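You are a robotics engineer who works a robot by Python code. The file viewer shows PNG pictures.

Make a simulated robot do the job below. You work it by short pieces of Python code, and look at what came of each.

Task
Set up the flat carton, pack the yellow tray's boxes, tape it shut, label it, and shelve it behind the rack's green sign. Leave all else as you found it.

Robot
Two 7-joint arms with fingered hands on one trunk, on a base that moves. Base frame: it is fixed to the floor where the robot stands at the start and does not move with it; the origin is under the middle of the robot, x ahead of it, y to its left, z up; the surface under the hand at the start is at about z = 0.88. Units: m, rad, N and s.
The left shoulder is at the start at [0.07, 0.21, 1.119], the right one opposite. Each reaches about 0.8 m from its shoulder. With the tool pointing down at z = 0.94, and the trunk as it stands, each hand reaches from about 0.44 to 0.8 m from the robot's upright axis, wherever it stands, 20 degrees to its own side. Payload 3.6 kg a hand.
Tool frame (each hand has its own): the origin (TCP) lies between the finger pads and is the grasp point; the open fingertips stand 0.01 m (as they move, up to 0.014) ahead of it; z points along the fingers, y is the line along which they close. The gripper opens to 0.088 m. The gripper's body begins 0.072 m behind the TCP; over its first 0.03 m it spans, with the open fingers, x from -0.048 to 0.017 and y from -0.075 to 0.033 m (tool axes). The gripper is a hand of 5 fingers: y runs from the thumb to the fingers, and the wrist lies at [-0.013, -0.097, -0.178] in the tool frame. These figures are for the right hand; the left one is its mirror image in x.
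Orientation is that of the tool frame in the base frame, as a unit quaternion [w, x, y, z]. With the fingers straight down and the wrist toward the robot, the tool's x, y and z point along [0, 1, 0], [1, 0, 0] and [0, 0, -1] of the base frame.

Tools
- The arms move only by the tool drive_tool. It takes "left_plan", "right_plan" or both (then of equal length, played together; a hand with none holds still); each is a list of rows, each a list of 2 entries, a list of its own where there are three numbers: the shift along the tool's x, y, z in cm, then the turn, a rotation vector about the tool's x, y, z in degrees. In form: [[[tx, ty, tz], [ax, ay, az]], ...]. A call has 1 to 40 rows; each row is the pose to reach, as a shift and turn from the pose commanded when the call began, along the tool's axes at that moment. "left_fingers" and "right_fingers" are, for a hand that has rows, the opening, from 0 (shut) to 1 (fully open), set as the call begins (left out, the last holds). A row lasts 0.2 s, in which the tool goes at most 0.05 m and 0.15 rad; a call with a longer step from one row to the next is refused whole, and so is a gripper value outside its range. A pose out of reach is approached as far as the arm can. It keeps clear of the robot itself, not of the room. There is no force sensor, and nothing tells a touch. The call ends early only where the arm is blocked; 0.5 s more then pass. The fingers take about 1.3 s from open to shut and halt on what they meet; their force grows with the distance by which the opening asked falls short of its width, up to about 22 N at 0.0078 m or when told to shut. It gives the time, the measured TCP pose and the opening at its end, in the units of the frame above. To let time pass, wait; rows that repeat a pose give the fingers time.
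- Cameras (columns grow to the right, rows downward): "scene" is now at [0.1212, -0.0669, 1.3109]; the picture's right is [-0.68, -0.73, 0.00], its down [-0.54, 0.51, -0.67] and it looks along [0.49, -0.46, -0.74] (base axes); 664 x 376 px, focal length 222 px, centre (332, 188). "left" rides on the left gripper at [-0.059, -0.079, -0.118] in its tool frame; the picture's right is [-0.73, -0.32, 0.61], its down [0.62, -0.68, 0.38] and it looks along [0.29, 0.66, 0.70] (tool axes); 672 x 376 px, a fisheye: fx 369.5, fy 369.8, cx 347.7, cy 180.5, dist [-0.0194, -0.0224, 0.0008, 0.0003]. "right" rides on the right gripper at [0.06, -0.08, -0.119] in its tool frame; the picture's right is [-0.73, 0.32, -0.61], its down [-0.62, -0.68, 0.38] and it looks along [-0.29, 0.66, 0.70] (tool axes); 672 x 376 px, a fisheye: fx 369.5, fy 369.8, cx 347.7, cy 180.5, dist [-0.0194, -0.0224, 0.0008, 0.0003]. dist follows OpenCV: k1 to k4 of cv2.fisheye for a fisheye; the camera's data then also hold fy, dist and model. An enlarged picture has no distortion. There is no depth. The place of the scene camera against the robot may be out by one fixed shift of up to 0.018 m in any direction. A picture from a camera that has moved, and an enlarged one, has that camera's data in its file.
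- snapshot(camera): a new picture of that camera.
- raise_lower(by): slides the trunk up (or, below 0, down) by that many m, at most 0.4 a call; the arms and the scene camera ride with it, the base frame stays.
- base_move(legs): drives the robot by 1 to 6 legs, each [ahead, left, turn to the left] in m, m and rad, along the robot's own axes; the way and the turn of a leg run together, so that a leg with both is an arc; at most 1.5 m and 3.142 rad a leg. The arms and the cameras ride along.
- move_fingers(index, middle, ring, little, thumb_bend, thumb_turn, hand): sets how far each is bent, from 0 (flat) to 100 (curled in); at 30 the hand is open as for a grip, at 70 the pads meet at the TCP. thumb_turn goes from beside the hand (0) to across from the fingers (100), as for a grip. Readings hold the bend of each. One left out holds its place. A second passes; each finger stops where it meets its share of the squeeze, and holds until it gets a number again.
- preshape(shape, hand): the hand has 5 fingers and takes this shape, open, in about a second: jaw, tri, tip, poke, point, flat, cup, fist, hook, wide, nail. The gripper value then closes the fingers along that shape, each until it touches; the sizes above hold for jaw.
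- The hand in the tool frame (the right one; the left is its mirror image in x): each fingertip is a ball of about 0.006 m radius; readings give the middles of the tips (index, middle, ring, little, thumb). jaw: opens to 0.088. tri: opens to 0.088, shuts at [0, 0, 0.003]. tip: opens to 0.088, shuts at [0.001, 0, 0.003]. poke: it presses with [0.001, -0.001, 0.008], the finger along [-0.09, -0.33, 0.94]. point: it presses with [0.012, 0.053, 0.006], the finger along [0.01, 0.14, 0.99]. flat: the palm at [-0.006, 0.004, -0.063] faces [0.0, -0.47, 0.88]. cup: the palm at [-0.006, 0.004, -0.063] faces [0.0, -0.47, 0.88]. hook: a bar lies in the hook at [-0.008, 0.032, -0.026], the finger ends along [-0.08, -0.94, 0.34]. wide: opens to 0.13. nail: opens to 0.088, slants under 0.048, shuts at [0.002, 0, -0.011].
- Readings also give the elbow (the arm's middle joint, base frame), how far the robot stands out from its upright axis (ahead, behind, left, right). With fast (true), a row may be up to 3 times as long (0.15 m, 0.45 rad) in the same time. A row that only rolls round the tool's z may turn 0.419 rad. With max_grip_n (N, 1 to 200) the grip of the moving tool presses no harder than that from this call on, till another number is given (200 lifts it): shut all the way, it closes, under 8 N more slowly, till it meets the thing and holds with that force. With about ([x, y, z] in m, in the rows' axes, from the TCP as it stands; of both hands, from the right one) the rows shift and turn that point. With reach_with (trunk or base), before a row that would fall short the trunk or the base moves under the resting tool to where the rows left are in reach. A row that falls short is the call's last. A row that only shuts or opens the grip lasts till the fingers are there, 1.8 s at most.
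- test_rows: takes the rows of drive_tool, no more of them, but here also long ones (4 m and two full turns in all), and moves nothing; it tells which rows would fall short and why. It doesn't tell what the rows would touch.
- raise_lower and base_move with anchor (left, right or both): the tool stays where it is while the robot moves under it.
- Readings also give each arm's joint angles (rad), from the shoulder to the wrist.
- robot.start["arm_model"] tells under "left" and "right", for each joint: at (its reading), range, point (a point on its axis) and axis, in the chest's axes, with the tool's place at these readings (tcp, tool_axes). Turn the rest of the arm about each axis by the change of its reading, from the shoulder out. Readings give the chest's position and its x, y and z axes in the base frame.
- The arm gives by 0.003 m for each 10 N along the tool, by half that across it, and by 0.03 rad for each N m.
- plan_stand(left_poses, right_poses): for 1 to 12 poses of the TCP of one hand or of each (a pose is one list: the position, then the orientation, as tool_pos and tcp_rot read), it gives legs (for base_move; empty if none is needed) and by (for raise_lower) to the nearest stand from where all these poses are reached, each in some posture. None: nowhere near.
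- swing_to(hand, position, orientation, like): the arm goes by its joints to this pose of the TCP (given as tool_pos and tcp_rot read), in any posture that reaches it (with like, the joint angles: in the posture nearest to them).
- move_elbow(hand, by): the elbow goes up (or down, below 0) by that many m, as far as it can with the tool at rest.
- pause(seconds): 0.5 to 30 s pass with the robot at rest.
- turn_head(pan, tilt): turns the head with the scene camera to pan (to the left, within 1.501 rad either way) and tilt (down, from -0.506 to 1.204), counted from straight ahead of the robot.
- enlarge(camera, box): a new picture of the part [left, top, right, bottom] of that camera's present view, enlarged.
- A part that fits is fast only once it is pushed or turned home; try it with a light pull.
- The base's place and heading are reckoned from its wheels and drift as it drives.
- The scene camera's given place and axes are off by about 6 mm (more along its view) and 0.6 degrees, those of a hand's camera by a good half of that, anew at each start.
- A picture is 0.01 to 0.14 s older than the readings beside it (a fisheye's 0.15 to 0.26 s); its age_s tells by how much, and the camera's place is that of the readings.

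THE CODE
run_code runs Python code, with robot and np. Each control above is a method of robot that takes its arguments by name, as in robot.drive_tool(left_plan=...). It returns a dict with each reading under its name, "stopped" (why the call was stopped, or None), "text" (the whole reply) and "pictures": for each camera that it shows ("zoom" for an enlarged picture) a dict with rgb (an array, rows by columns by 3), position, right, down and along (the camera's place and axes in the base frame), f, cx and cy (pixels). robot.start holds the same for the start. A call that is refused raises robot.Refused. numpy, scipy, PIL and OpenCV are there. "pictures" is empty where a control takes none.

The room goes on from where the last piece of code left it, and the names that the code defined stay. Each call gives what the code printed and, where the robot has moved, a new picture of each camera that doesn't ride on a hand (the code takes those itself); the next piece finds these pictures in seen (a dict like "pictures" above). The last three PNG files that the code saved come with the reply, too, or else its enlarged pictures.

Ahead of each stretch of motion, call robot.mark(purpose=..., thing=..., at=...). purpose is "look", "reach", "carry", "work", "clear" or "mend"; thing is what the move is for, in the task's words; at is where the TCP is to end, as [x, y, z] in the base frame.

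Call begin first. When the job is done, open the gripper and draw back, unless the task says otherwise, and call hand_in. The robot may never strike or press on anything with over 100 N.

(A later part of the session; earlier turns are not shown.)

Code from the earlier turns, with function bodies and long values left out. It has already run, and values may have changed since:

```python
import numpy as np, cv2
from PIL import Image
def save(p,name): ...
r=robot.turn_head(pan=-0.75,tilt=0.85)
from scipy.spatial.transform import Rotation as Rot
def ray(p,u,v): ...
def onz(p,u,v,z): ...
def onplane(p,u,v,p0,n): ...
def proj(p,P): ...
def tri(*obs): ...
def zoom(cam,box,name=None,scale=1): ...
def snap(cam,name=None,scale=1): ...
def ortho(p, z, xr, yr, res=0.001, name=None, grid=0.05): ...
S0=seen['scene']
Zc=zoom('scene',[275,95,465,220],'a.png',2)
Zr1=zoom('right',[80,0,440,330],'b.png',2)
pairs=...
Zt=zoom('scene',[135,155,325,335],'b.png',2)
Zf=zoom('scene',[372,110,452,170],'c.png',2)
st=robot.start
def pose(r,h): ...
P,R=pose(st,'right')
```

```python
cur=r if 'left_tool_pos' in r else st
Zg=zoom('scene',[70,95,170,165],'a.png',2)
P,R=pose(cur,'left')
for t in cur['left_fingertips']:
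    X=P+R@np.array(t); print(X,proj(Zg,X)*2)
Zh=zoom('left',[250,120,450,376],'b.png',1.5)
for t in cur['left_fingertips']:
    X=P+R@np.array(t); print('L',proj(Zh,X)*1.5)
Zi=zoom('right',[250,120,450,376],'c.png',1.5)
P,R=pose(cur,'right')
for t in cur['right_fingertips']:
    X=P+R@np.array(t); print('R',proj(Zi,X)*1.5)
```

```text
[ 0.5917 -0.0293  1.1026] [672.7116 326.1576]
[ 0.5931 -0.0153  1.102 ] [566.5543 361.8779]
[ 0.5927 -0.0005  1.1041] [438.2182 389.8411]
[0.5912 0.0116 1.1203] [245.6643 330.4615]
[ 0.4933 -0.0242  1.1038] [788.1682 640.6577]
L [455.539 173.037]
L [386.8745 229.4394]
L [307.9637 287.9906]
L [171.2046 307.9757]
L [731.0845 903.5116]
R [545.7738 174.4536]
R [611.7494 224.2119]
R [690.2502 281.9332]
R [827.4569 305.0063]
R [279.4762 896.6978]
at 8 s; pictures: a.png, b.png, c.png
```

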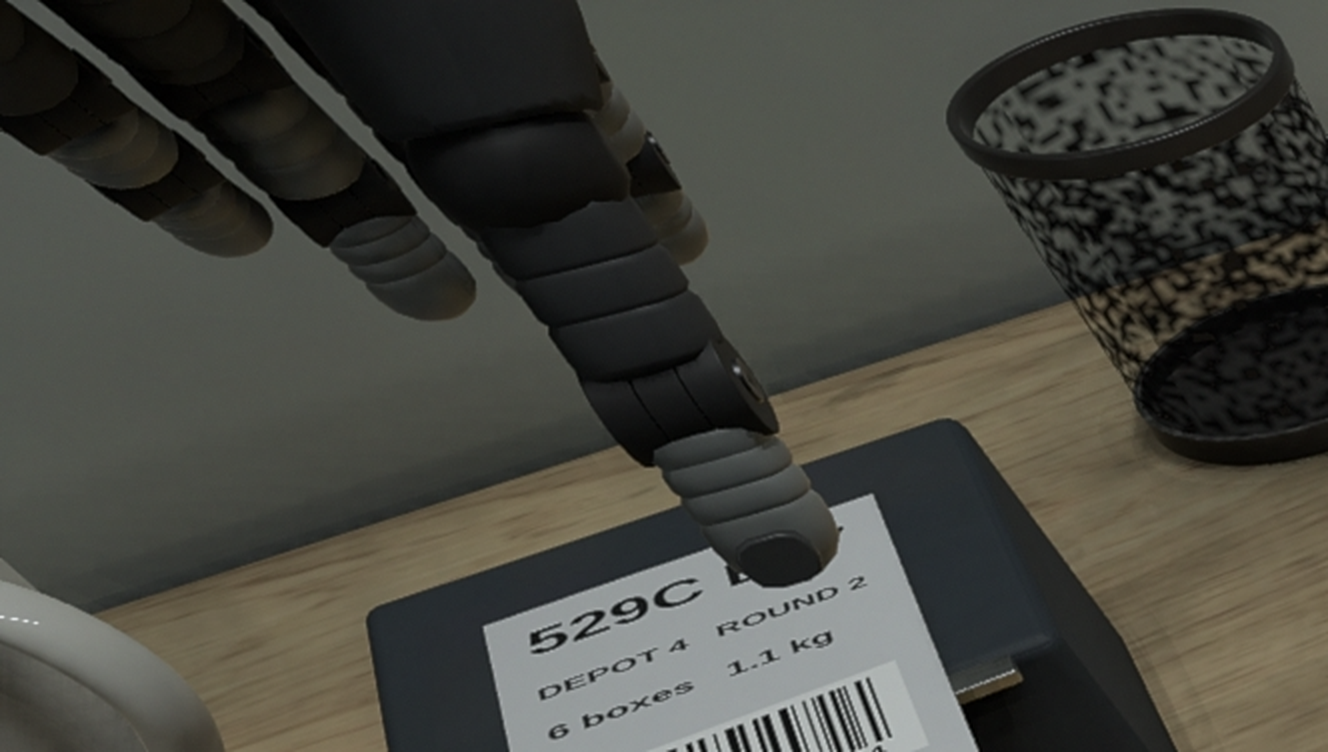

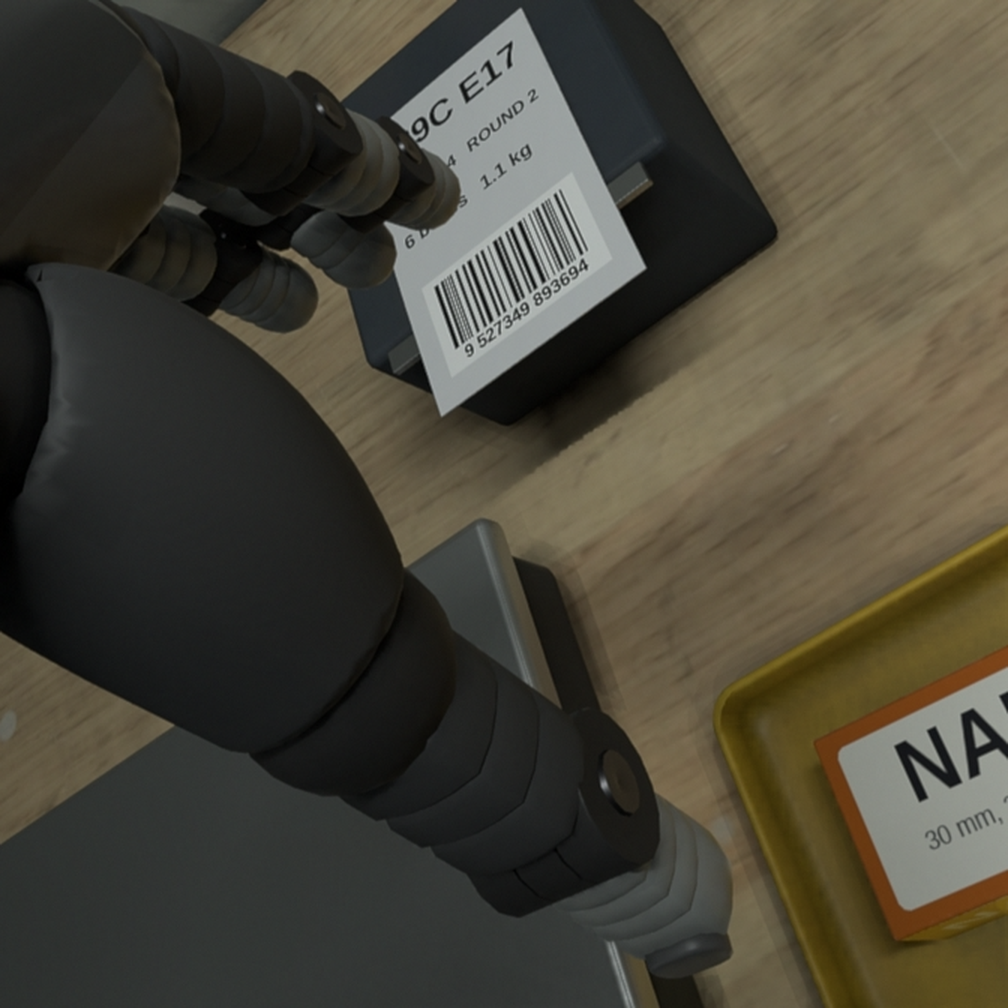

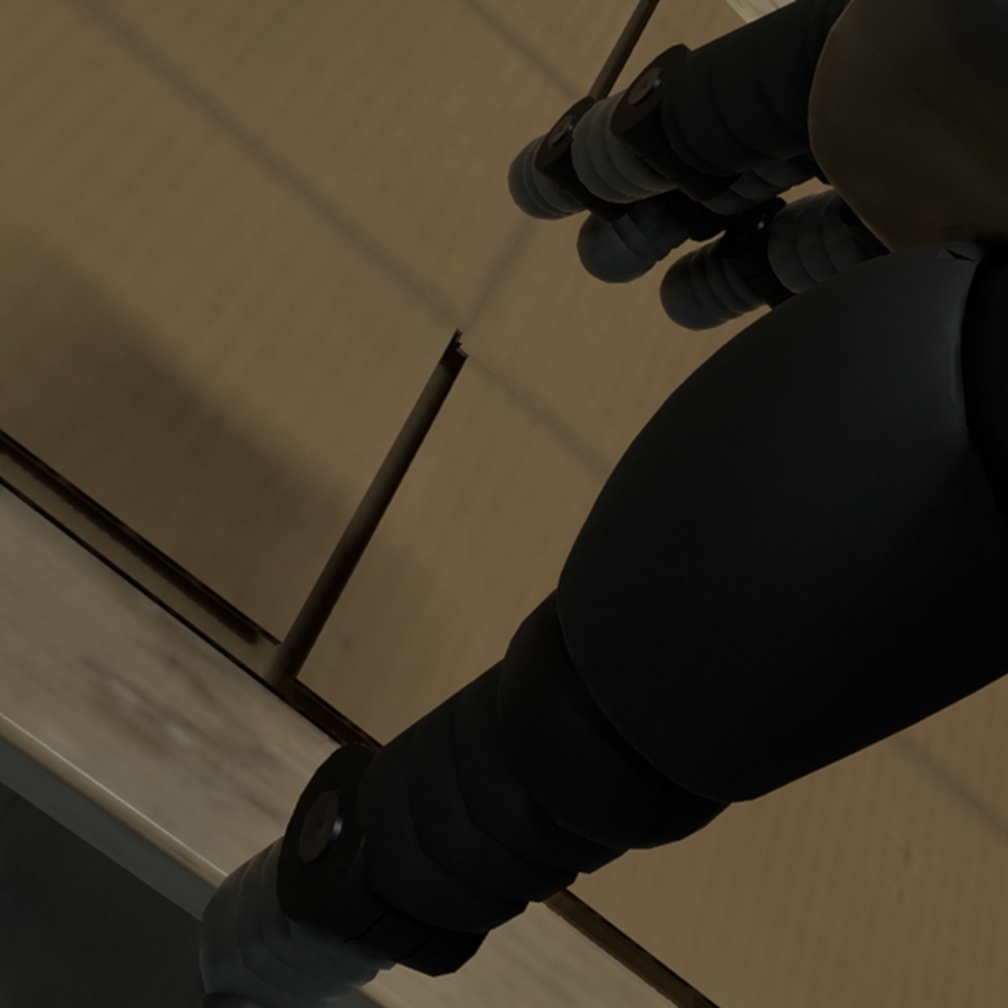

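```python
from scipy.optimize import least_squares
CAL={'scene':np.zeros(9),'left':np.zeros(6),'right':np.zeros(6)}
def corr(p,cam,c=None,heading=None):
    c=CAL[cam] if c is None else c
    q=dict(p); M=np.stack([p['right'],p['down'],p['along']],1).astype(float)
    U,_,Vt=np.linalg.svd(M); M=U@Vt
    pos=np.array(p['position'],float)+M@c[:3]
    if cam=='scene':
        h=p.get('heading',0.0) if heading is None else heading
        pos=pos+Rot.from_rotvec([0,0,h]).apply(c[6:9])
    M2=M@Rot.from_rotvec(c[3:6]).as_matrix()
    q['position']=pos;q['right'],q['down'],q['along']=M2.T
    return q
OBS=[] # (cam,pic,u,v,name or point,sigma px)
def tips(r,h):
    P,R=pose(r,h); return [P+R@np.array(t) for t in r[h+'_fingertips']]
tr=tips(cur,'right'); tl=tips(cur,'left')
def add(cam,p,s,uv,X,sig=0.001): OBS.append((cam,p,uv[0]/s,uv[1]/s,X,sig))
add('scene',Zf,2,(343,372),tr[0],.0015);add('scene',Zf,2,(882,640),tr[4],.002)
for i,uv in [(0,(675,232)),(2,(432,283)),(3,(235,222)),(4,(785,535))]: add('scene',Zg,2,uv,tl[i],.0015)
for i,uv in [(0,(425,188)),(1,(358,250)),(2,(280,295)),(4,(678,895))]: add('left',Zh,1.5,uv,tl[i],.0015)
for i,uv in [(0,(545,180)),(1,(615,245)),(2,(698,292)),(4,(265,930))]: add('right',Zi,1.5,uv,tr[i],.0015)
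for k,(a,b) in pairs.items():
    add('scene',Zc,2,a,k,.0007);add('right',Zr1,2,b,k,.0007)
add('scene',Zg,2,(872,494),'lab_tr');add('left',Zh,1.5,(521,9),'lab_tr')
for k,a,b in [('lab_bl',(162,106),(442,415)),('lab_br',(328,42),(646,268)),('T_disp_r',(421,86),(776,236)),('T_disp_l',(205,173),(508,424)),('nail_fl',(366,243),(816,742))]:
    add('scene',Zt,2,a,k);add('left',Zh,1.5,b,k)
def bundle(flat=('spot','T_disp_r','T_disp_l'),verbose=True):
    names=sorted({o[4] for o in OBS if isinstance(o[4],str)})
    x0=[CAL['scene'],CAL['left'],CAL['right'],[0.88]]
    for n in names: x0.append(tri(*[(corr(o[1],o[0]),o[2],o[3]) for o in OBS if isinstance(o[4],str) and o[4]==n])[0])
    x0=np.concatenate(x0)
    def f(x):
        c={'scene':x[:9],'left':x[9:15],'right':x[15:21]};res=[]
        L={n:x[22+3*i:25+3*i] for i,n in enumerate(names)}
        for cam,p,u,v,X,s in OBS:
            o,d=ray(corr(p,cam,c[cam]),u,v); X=L[X] if isinstance(X,str) else X
            res+=list(np.cross(X-o,d)/s)
        res+=list(x[:9]/np.array([.004,.004,.006,.007,.007,.007,.01,.01,.01]))
        for k in(9,15): res+=list(x[k:k+6]/np.array([.002,.002,.003,.004,.004,.004]))
        for n in names:
            if n in flat or n.startswith('T_'): res.append((L[n][2]-x[21])/0.001)
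        res.append((x[21]-0.88)/0.005)
        return np.array(res)
    s=least_squares(f,x0,loss='soft_l1'); x=s.x
    CAL['scene'],CAL['left'],CAL['right']=x[:9],x[9:15],x[15:21]
    L={n:x[22+3*i:25+3*i] for i,n in enumerate(names)}
    if verbose:
        print(CAL,'table',x[21],'cost',s.cost)
        for n in names: print(n,L[n])
    return L
LM=bundle()
```

```text
{'scene': array([ 0.0002,  0.0016, -0.0003, -0.0027, -0.0001, -0.0044, -0.0077,  0.0048, -0.0065]), 'left': array([ 0.0041, -0.0014, -0.0031,  0.0017,  0.0012,  0.0006]), 'right': array([-0.0002, -0.0014,  0.0033, -0.    ,  0.    , -0.0035])} table 0.8801850939779726 cost 9.149739361600998
T_disp_l [0.7097 0.0851 0.8803]
T_disp_r [ 0.7013 -0.0298  0.8801]
bodyleft_far [ 0.4876 -0.2899  0.8853]
farleft [ 0.578  -0.2989  0.8853]
lab_bl [0.6744 0.067  0.9525]
lab_br [ 0.6683 -0.0088  0.9536]
lab_tr [ 0.7783 -0.0158  0.9565]
nail_fl [0.5562 0.0248 0.9136]
nearleft_bot [ 0.2987 -0.2826  0.8822]
nearleft_top [ 0.3019 -0.2828  0.8877]
slot_far_out_L [ 0.5694 -0.4751  0.8905]
slot_near_R [ 0.2877 -0.4617  0.8935]
slot_near_in [ 0.3779 -0.4606  0.8965]
spot [ 0.6573 -0.5055  0.8802]
at 8 s; pictures: none, as the robot has not moved
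```

```python
AM=robot.start['arm_model']
def _rot(a,t):
    K=np.array([[0,-a[2],a[1]],[a[2],0,-a[0]],[-a[1],a[0],0]]);return np.eye(3)+np.sin(t)*K+(1-np.cos(t))*K@K
MOD={}
for h in('left','right'):
    m=AM[h]; ax=np.array(m['axis']); ax/=np.linalg.norm(ax,axis=1)[:,None]
    T=np.array(m['tool_axes']).T; U,_,Vt=np.linalg.svd(T)
    MOD[h]=dict(at=np.array(m['at']),lo=np.array(m['range'])[:,0],hi=np.array(m['range'])[:,1],pt=np.array(m['point']),ax=ax,tcp=np.array(m['tcp']),R=U@Vt)
def fk(h,q):
    m=MOD[h];R=np.eye(3);t=np.zeros(3);pts=[];axs=[]
    for i in range(7):
        pts.append(R@m['pt'][i]+t);axs.append(R@m['ax'][i])
        Ri=_rot(m['ax'][i],q[i]-m['at'][i]); t=t+R@(m['pt'][i]-Ri@m['pt'][i]); R=R@Ri
    return R@m['tcp']+t,R@m['R'],np.array(pts),np.array(axs)
def ik(h,P,R,q0,chest,yaw=0.0,it=80,marg=0.03):
    m=MOD[h];C=_rot([0,0,1],yaw);P=C.T@(np.array(P)-chest);R=C.T@R;q=np.array(q0,float)
    lo,hi=m['lo']+marg,m['hi']-marg;mid=(lo+hi)/2
    for k in range(it):
        p,r_,pts,axs=fk(h,q)
        e=np.r_[P-p,0.25*Rot.from_matrix(R@r_.T).as_rotvec()]
        if np.linalg.norm(e)<2e-4: break
        J=np.vstack([np.cross(axs,p-pts).T,0.25*axs.T]); w=np.ones(7)
        for _ in range(3):
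            Jw=J*w; dq=w*(Jw.T@np.linalg.solve(Jw@Jw.T+1e-4*np.eye(6),e))
            bad=((q<=lo+1e-6)&(dq<0))|((q>=hi-1e-6)&(dq>0))
            if not bad.any():break
            w[bad]=0
        dq*=min(1,0.3/max(np.abs(dq).max(),1e-9)); q=np.clip(q+dq,lo,hi)
    p,r_,pts,axs=fk(h,q)
    return q,np.linalg.norm(np.r_[P-p,0.25*Rot.from_matrix(R@r_.T).as_rotvec()]),(C@pts.T).T+chest
def ikbest(h,P,R,chest,yaw=0.0,n=12,seed=0):
    m=MOD[h];rng=np.random.default_rng(seed);out=[]
    for i in range(n):
        q0=m['at'] if i==0 else m['lo']+(m['hi']-m['lo'])*(0.15+0.7*rng.random(7))
        q,e,pts=ik(h,P,R,q0,chest,yaw)
        out.append((e>2e-3,e if e>2e-3 else -np.minimum(q-m['lo'],m['hi']-q).min(),q,pts))
    out.sort(key=lambda t:t[:2]);return out
def frame(z,y):
    z=np.array(z,float);z/=np.linalg.norm(z);y=np.array(y,float);y=y-z*(y@z);y/=np.linalg.norm(y);return np.stack([np.cross(y,z),y,z],1)
def rx(d):return _rot([1,0,0],np.radians(d))
def ry(d):return _rot([0,1,0],np.radians(d))
def rz(d):return _rot([0,0,1],np.radians(d))
DOWN=frame([0,0,-1],[1,0,0])
for h in('left','right'):
    p,R_,pts,axs=fk(h,cur[h+'_joint angles']); print(p+cur['chest position'],cur[h+'_tool_pos']); print(R_.T@axs[6], R_.T@(pts[5]-p),R_.T@(pts[6]-p), np.linalg.norm(pts[3]-pts[1]),np.linalg.norm(pts[5]-pts[3]))
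    print(fk(h,np.array([0,0,0,0,0,0,0]))[2:])
CZc=corr(Zc,'scene')
for n,a,z in [('nearR',(1162,257),.893),('farR',(745,41),.893),('slotfar R',(426,190),.893),('Bfar',(535,273),.893),('Bnear',(678,375),.893),('Anear',(368,567),.886),('Afar',(238,446),.886),('nearL',(522,702),.886),('farL',(139,342),.886),('slotnearR',(840,481),.893)]:
    print(n,onz(CZc,a[0]/2,a[1]/2,z))
```

```text
[ 0.5415 -0.0222  1.1072] [0.5429, -0.0242, 1.1047]
[ 0.     -0.6018 -0.7986] [ 0.0126 -0.0968 -0.1778] [ 0.0126 -0.0637 -0.1339] 0.30819694537541314 0.2927239116124648
(array([[ 0.0682,  0.144 ,  0.    ],
       [ 0.0682,  0.2119, -0.0001],
       [ 0.0683,  0.2118, -0.0922],
       [ 0.0977,  0.2115, -0.3069],
       [ 0.0688,  0.2114, -0.4002],
       [ 0.0691,  0.2112, -0.5982],
       [ 0.0692,  0.2111, -0.6532]]), array([[ 0.    , -1.    ,  0.0014],
       [ 1.    ,  0.0001,  0.0016],
       [-0.0016,  0.0014,  1.    ],
       [ 0.    , -1.    ,  0.0015],
       [-0.0015,  0.0014,  1.    ],
       [ 0.    , -1.    ,  0.0014],
       [-0.0016,  0.0014,  1.    ]]))
[ 0.2698 -0.4182  1.0153] [0.2706, -0.4191, 1.013]
[-0.0001  0.6018  0.7987] [-0.0126 -0.0969 -0.1779] [-0.0126 -0.0638 -0.1339] 0.30810630144534046 0.2926724604983599
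(array([[ 0.0682, -0.1407,  0.0005],
       [ 0.0682, -0.2087,  0.0006],
       [ 0.0684, -0.2088, -0.0914],
       [ 0.0979, -0.2091, -0.3061],
       [ 0.0689, -0.2093, -0.3993],
       [ 0.0692, -0.2096, -0.5973],
       [ 0.0692, -0.2097, -0.6524]]), array([[ 0.    , -1.    ,  0.0014],
       [-1.    ,  0.    , -0.0016],
       [ 0.0016, -0.0014, -1.    ],
       [-0.    , -1.    ,  0.0014],
       [ 0.0015, -0.0014, -1.    ],
       [-0.0001, -1.    ,  0.0013],
       [ 0.0015, -0.0014, -1.    ]]))
nearR [ 0.2721 -0.7144  0.893 ]
farR [ 0.5544 -0.7326  0.893 ]
slotfar R [ 0.5692 -0.4793  0.893 ]
Bfar [ 0.4787 -0.4703  0.893 ]
Bnear [ 0.3799 -0.4638  0.893 ]
Anear [ 0.3933 -0.2852  0.886 ]
Afar [ 0.4866 -0.2893  0.886 ]
nearL [ 0.3027 -0.2838  0.886 ]
farL [ 0.5763 -0.298   0.886 ]
slotnearR [ 0.288  -0.4623  0.893 ]
at 8 s; pictures: none, as the robot has not moved
```

```python
YAW=-0.0576; CW=_rot([0,0,1],YAW)
def W(p): return CW@np.array(p,float)      # work frame -> base
def Wi(p): return CW.T@np.array(p,float)
def WR(R): return CW@R
def tcp_for(pt,R,off): return np.array(pt)-R@np.array(off)
def s_(d):return np.sin(np.radians(d))
def c_(d):return np.cos(np.radians(d))
RL=frame([0,s_(10),-c_(10)],[0,-1,0]); RR=frame([0,s_(30),-c_(30)],[0,1,0])
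tests=[('left',tcp_for([.4556,-.254,.886],RL,[0.009,.089,-.016]),RL),
('right',tcp_for([.4556,-.704,.887],RR,[0,-.015,.003]),RR),
('right',tcp_for([.4556,-.46,1.05],RR,[0,-.015,.003]),RR),
('right',[.36,-.515,.97],frame([1,0,-.3],[0,1,0])),('left',[.36,-.26,.97],frame([1,0,-.3],[0,-1,0])),
('right',[.46,-.515,1.13],frame([.2,0,-1],[0,1,0])),('left',[.46,-.26,1.13],frame([.2,0,-1],[0,-1,0])),
('left',[.78,-.36,.9],DOWN)]
for a in(-0.1,-0.03,0.03):
  for dz in(0.0,0.14,0.28):
    ch=np.array([a,-.42,1.119+dz]); print(a,dz,[round(float(ikbest(h,P,R,ch,n=6)[0][1]),2) for h,P,R in tests])
```

```text
-0.1 0.0 [-0.16, 0.0, -0.2, 0.01, 0.0, -0.1, -0.1, 0.14]
-0.1 0.14 [-0.39, 0.02, -0.22, -0.3, -0.31, -0.06, -0.3, 0.2]
-0.1 0.28 [-0.39, 0.06, -0.3, -0.77, -0.78, -0.05, -0.57, 0.23]
-0.03 0.0 [-0.25, -0.19, -0.21, 0.07, 0.06, -0.14, -0.1, 0.06]
-0.03 0.14 [-0.54, -0.13, -0.24, -0.13, -0.14, -0.17, -0.38, 0.12]
-0.03 0.28 [-0.68, 0.03, -0.46, -0.63, -0.63, -0.04, -0.69, 0.14]
0.03 0.0 [-0.36, -0.25, -0.21, 0.1, 0.09, -0.26, -0.29, -0.16]
0.03 0.14 [-0.53, -0.25, -0.5, 0.0, -0.03, -0.15, -0.4, 0.04]
0.03 0.28 [-0.5, -0.03, -0.55, -0.54, -0.55, -0.04, -0.44, 0.09]
at 8 s; pictures: none, as the robot has not moved
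```

```python
from scipy.spatial.transform import Slerp
from scipy.interpolate import PchipInterpolator
CMD={}; STATE={'r':cur}
def upd(r,sync=()):
    STATE['r']=r
    for h in sync: CMD[h]=pose(r,h)
    return r
def show(r=None,hands=('left','right'),tp=False):
    r=r or STATE['r']
    print('t',r['clock'],'stopped',r['stopped'],'base',r['robot x, y, heading'],'chest',Wi(r['chest position']))
    for h in hands:
        P,R=pose(r,h); e=Wi(P-CMD[h][0])*1000; er=np.degrees(Wi(Rot.from_matrix(R@CMD[h][1].T).as_rotvec()))
        print(h,'W',Wi(P),'err mm',e.round(1),'deg',er.round(1),'w',r[h+'_width'],'bend',r[h+'_bend'],'q',r[h+'_joint angles'],'elb',Wi(r[h+'_elbow']).round(2))
        if tp: print('  tips',np.array([Wi(t) for t in tips(r,h)]).round(4).tolist())
def cmdW(h): return Wi(CMD[h][0]),CW.T@CMD[h][1]
def curW(h):
    P,R=pose(STATE['r'],h); return Wi(P),CW.T@R
def tipsW(h): return np.array([Wi(t) for t in tips(STATE['r'],h)])
def ang(Ra,Rb): return Rot.from_matrix(Ra.T@Rb).magnitude()
def mkrows(h,poses):
    P0,R0=cmdW(h)
    return [[(R0.T@(np.array(P)-P0)*100).tolist(),np.degrees(Rot.from_matrix(R0.T@R).as_rotvec()).tolist()] for P,R in poses]
def plan(paths,v=0.035,w=0.12,ease=True):
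    # paths: hand -> list of (P,R) in the work frame, equal length; smooth, shared timing
    ps={h:[cmdW(h)]+[(np.array(P,float),R) for P,R in p] for h,p in paths.items()}
    n=len(next(iter(ps.values()))); vs=np.broadcast_to(v,n-1)
    d=[max(max(np.linalg.norm(p[i+1][0]-p[i][0])/vs[i],ang(p[i][1],p[i+1][1])/w) for p in ps.values())+1e-3 for i in range(n-1)]
    T=np.r_[0,np.cumsum(d)]
    N=int(np.ceil(T[-1]))+(1 if ease and T[-1]>2 else 0)
    while True:
        wt=np.ones(N)
        if ease and N>3: wt[0]=.55;wt[-1]=.45
        ts=np.minimum(np.cumsum(wt)/wt.sum()*T[-1],T[-1]); out={}; ok=True
        for h,p in ps.items():
            Ps=PchipInterpolator(T,np.array([x[0] for x in p]))(ts); Rs=Slerp(T,Rot.from_matrix([x[1] for x in p]))(ts).as_matrix()
            out[h]=list(zip(Ps,Rs)); al=[p[0]]+out[h]
            for a,b in zip(al,al[1:]):
                if np.linalg.norm(a[0]-b[0])>0.048 or ang(a[1],b[1])>0.145: ok=False
        if ok: return out
        N+=1
def run(out,lf=None,rf=None,**kw):
    N=len(next(iter(out.values())))
    for s in range(0,N,40):
        a={h+'_plan':mkrows(h,p[s:s+40]) for h,p in out.items()}
        if lf is not None and s==0: a['left_fingers']=float(lf)
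        if rf is not None and s==0: a['right_fingers']=float(rf)
        r=robot.drive_tool(**a,**kw); upd(r)
        if r['stopped']:
            print('STOPPED',r['stopped']); print(r['text'][:600]); upd(r,list(out)); return r
        for h,p in out.items():
            P,R=p[s:s+40][-1]; CMD[h]=(W(P),WR(R))
    return r
def go(left=None,right=None,lf=None,rf=None,v=0.035,w=0.12,ease=True,**kw):
    paths={h:p for h,p in(('left',left),('right',right)) if p is not None}
    return run(plan(paths,v,w,ease),lf,rf,**kw)
def test(left=None,right=None,v=0.035):
    paths={h:p for h,p in(('left',left),('right',right)) if p is not None}
    out=plan(paths,v); N=len(next(iter(out.values()))); idx=np.unique(np.linspace(0,N-1,min(N,40)).round().astype(int))
    r=robot.test_rows(**{h+'_plan':mkrows(h,[p[i] for i in idx]) for h,p in out.items()}); print(N,'rows;',r['text'][:900]); return r
def mark(purpose,thing,at): robot.mark(purpose=purpose,thing=thing,at=[float(x) for x in W(at)])
def cam(name,fn=None,scale=1,box=None):
    p=zoom(name,box,fn,scale) if box is not None else snap(name,fn,scale)
    p=dict(p); p['heading']=STATE['r']['robot x, y, heading'][2]; raw=p
    q=corr(p,name); q['raw']=raw; q['cam']=name
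    for k in('position','right','down','along'): q[k]=Wi(q[k])
    return q
mark('reach','flat carton',[0.456,-0.70,0.90])
upd(robot.raise_lower(by=0.15))
upd(robot.base_move(legs=[[-0.035,-0.437,-0.0596]]))
upd(robot.turn_head(pan=0.0,tilt=0.85),('left','right'))
show()
```

```text
t 15.4 stopped None base [-0.0537, -0.4434, -0.057] chest [-0.0237 -0.4468  1.2682]
left W [ 0.5193 -0.4709  1.2548] err mm [0. 0. 0.] deg [0. 0. 0.] w 0.0876 bend [30.0, 30.0, 30.0, 30.0, 30.0, 97.0] q [2.084, 0.26, -1.696, 1.566, 1.442, -1.412, 1.325] elb [ 0.31 -0.19  1.42]
right W [ 0.2451 -0.865   1.1622] err mm [0. 0. 0.] deg [0. 0. 0.] w 0.0874 bend [30.0, 30.0, 30.0, 30.0, 30.0, 97.0] q [-1.157, 0.906, 1.681, 2.464, 1.604, -1.414, 0.236] elb [-0.11 -0.91  1.21]
at 15 s; pictures: scene
```

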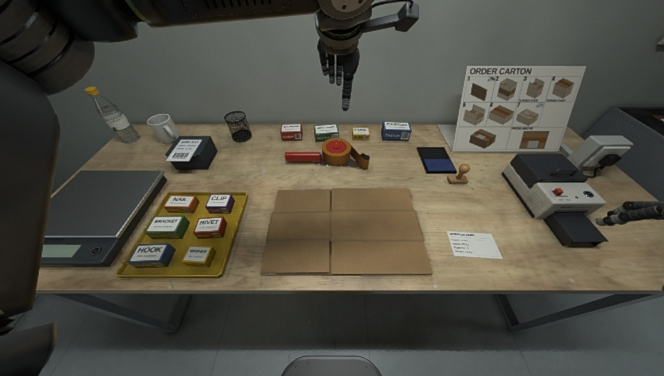

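```python
S1=cam('scene')
Zs=cam('scene','a.png',2,[450,62,595,156])
Zn=cam('scene','b.png',1,[430,220,520,270])
Zt3=cam('scene','c.png',2,[275,125,385,180])
```

```text
at 15 s; pictures: a.png, b.png, c.png
```

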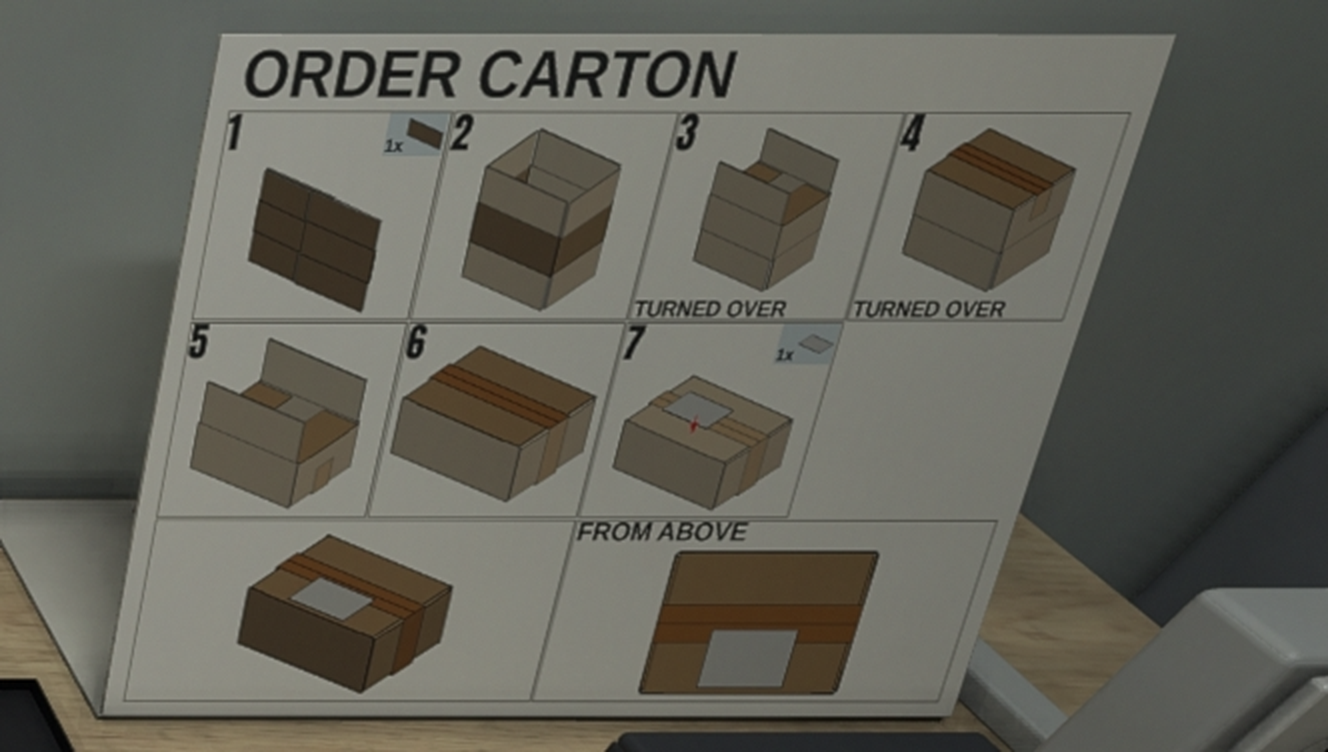

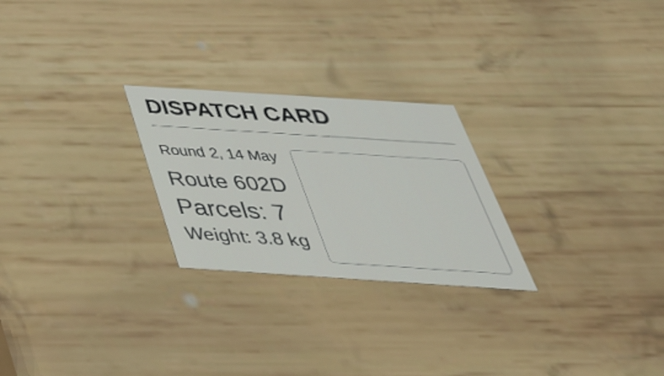

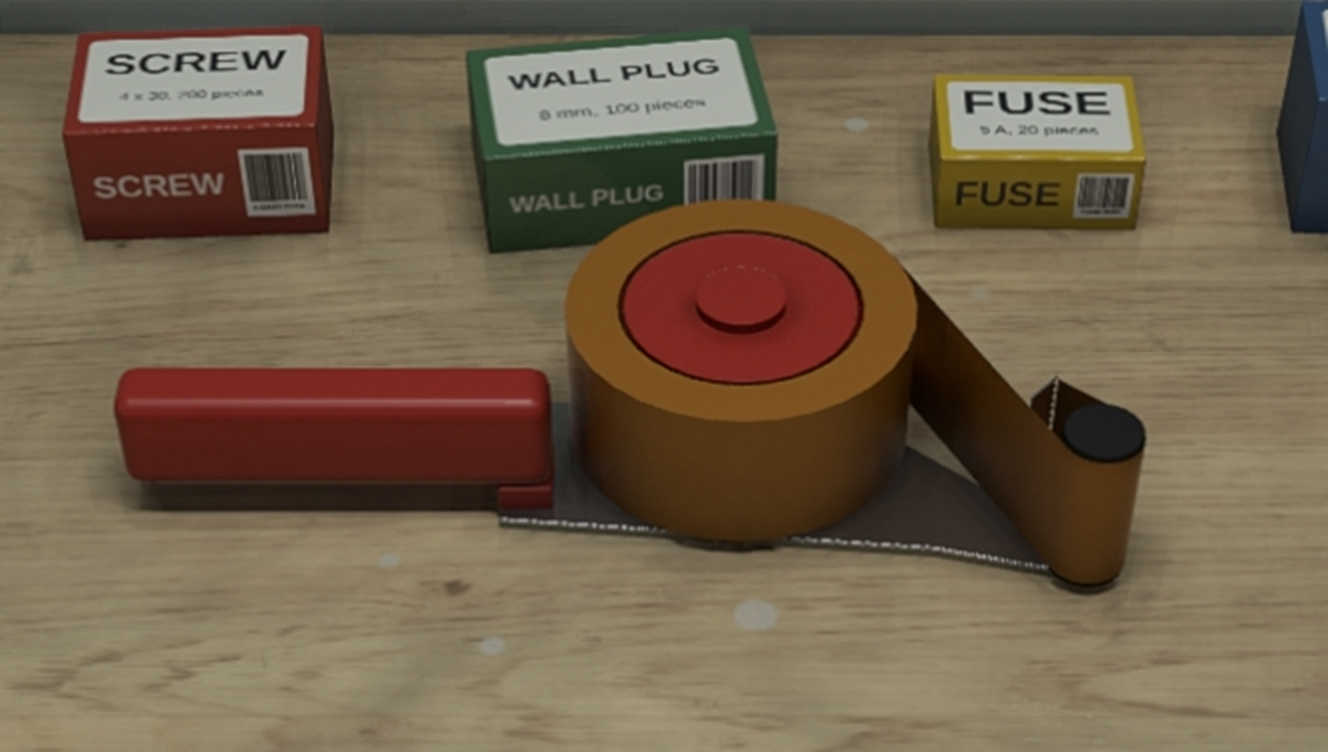

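```python
Zc2=cam('scene','a.png',2,[250,178,445,288])
L1=cam('left','b.png',2)
Zc3=cam('scene','c.png',2,[370,235,445,282])
```

```text
at 15 s; pictures: a.png, b.png, c.png
```

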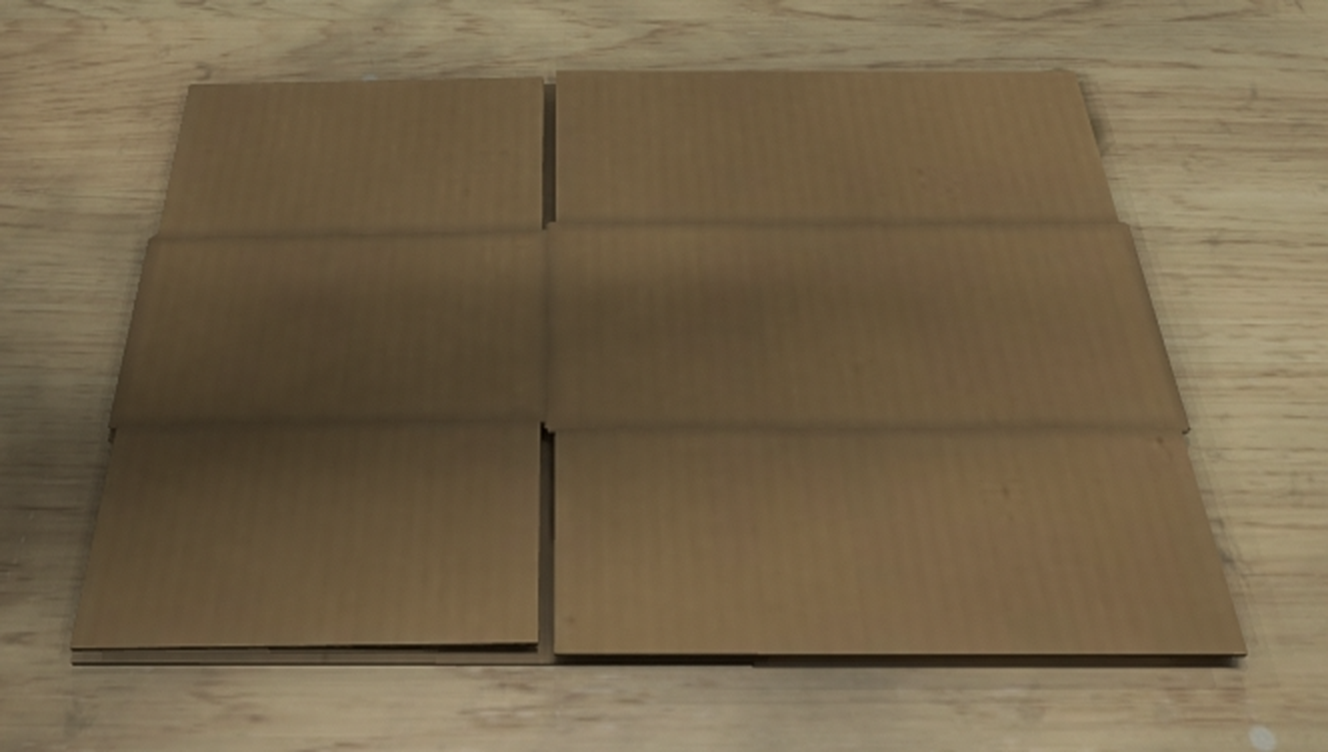

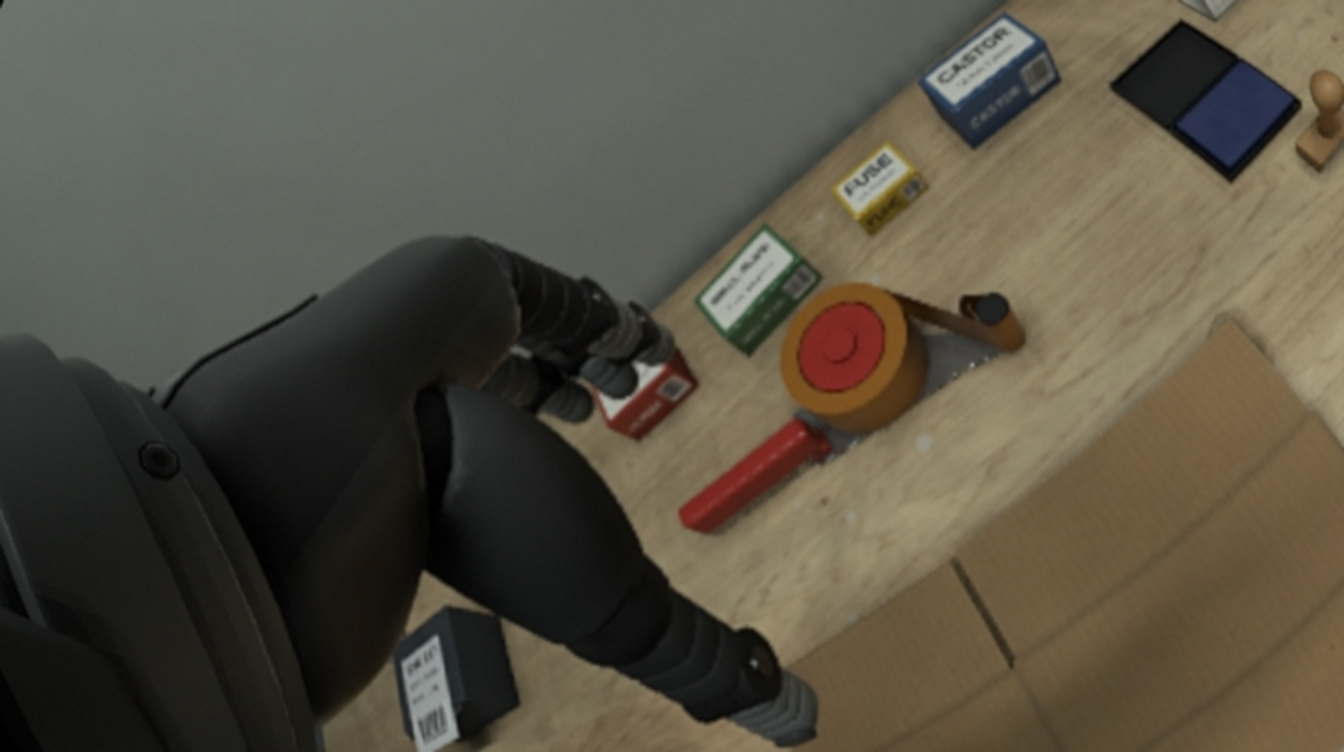

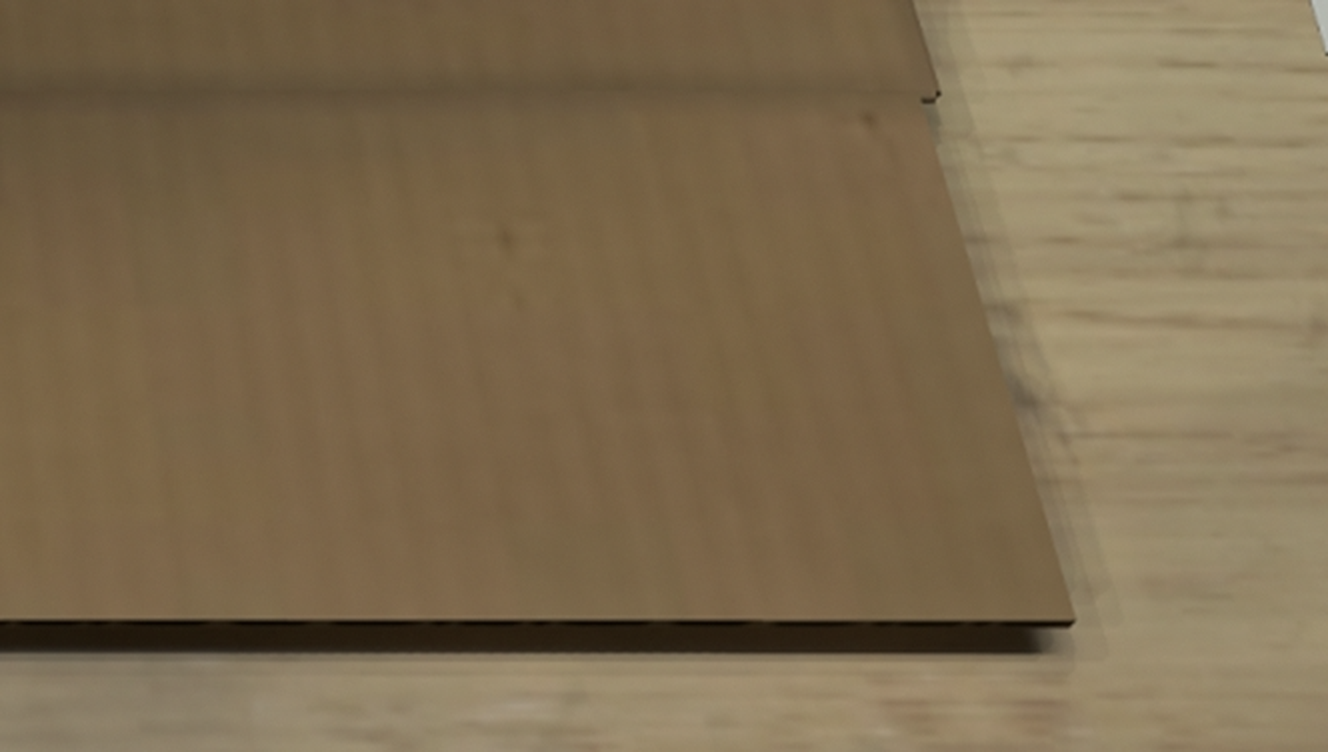

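```python
for n,a,z in [('nearL',(72,647),.886),('nearL bot',(71,662),.883),('Anear',(112,424),.886),('Afar',(150,239),.886),('farL',(189,86),.886),('Bnear',(545,424),.893),('Bfar',(549,224),.893),('Cnear',(1190,430),.893),('Cfar',(1129,224),.893),('nearR',(1247,654),.893),('farR',(1077,70),.893),('slotnearR',(554,653),.893),('slotfarR',(556,71),.893),('D',(755,660),.883)]:
    print(n,onz(Zc2,a[0]/2,a[1]/2,z))
Lg=cam('left','a.png',2,[330,125,525,280])
Lc=cam('left','b.png',2,[450,140,672,350])
Lr=cam('left','c.png',1.5,[465,130,525,190])
```

```text
nearL [ 0.3196 -0.2626  0.886 ]
nearL bot [ 0.3152 -0.2624  0.883 ]
Anear [ 0.4112 -0.2596  0.886 ]
Afar [ 0.5035 -0.2587  0.886 ]
farL [ 0.5946 -0.2616  0.886 ]
Bnear [ 0.4078 -0.4383  0.893 ]
Bfar [ 0.5072 -0.4394  0.893 ]
Cnear [ 0.4057 -0.7006  0.893 ]
Cfar [ 0.5078 -0.701   0.893 ]
nearR [ 0.3153 -0.6968  0.893 ]
farR [ 0.6    -0.6983  0.893 ]
slotnearR [ 0.3152 -0.4422  0.893 ]
slotfarR [ 0.5987 -0.4423  0.893 ]
D [ 0.3164 -0.5172  0.883 ]
at 15 s; pictures: a.png, b.png, c.png
```

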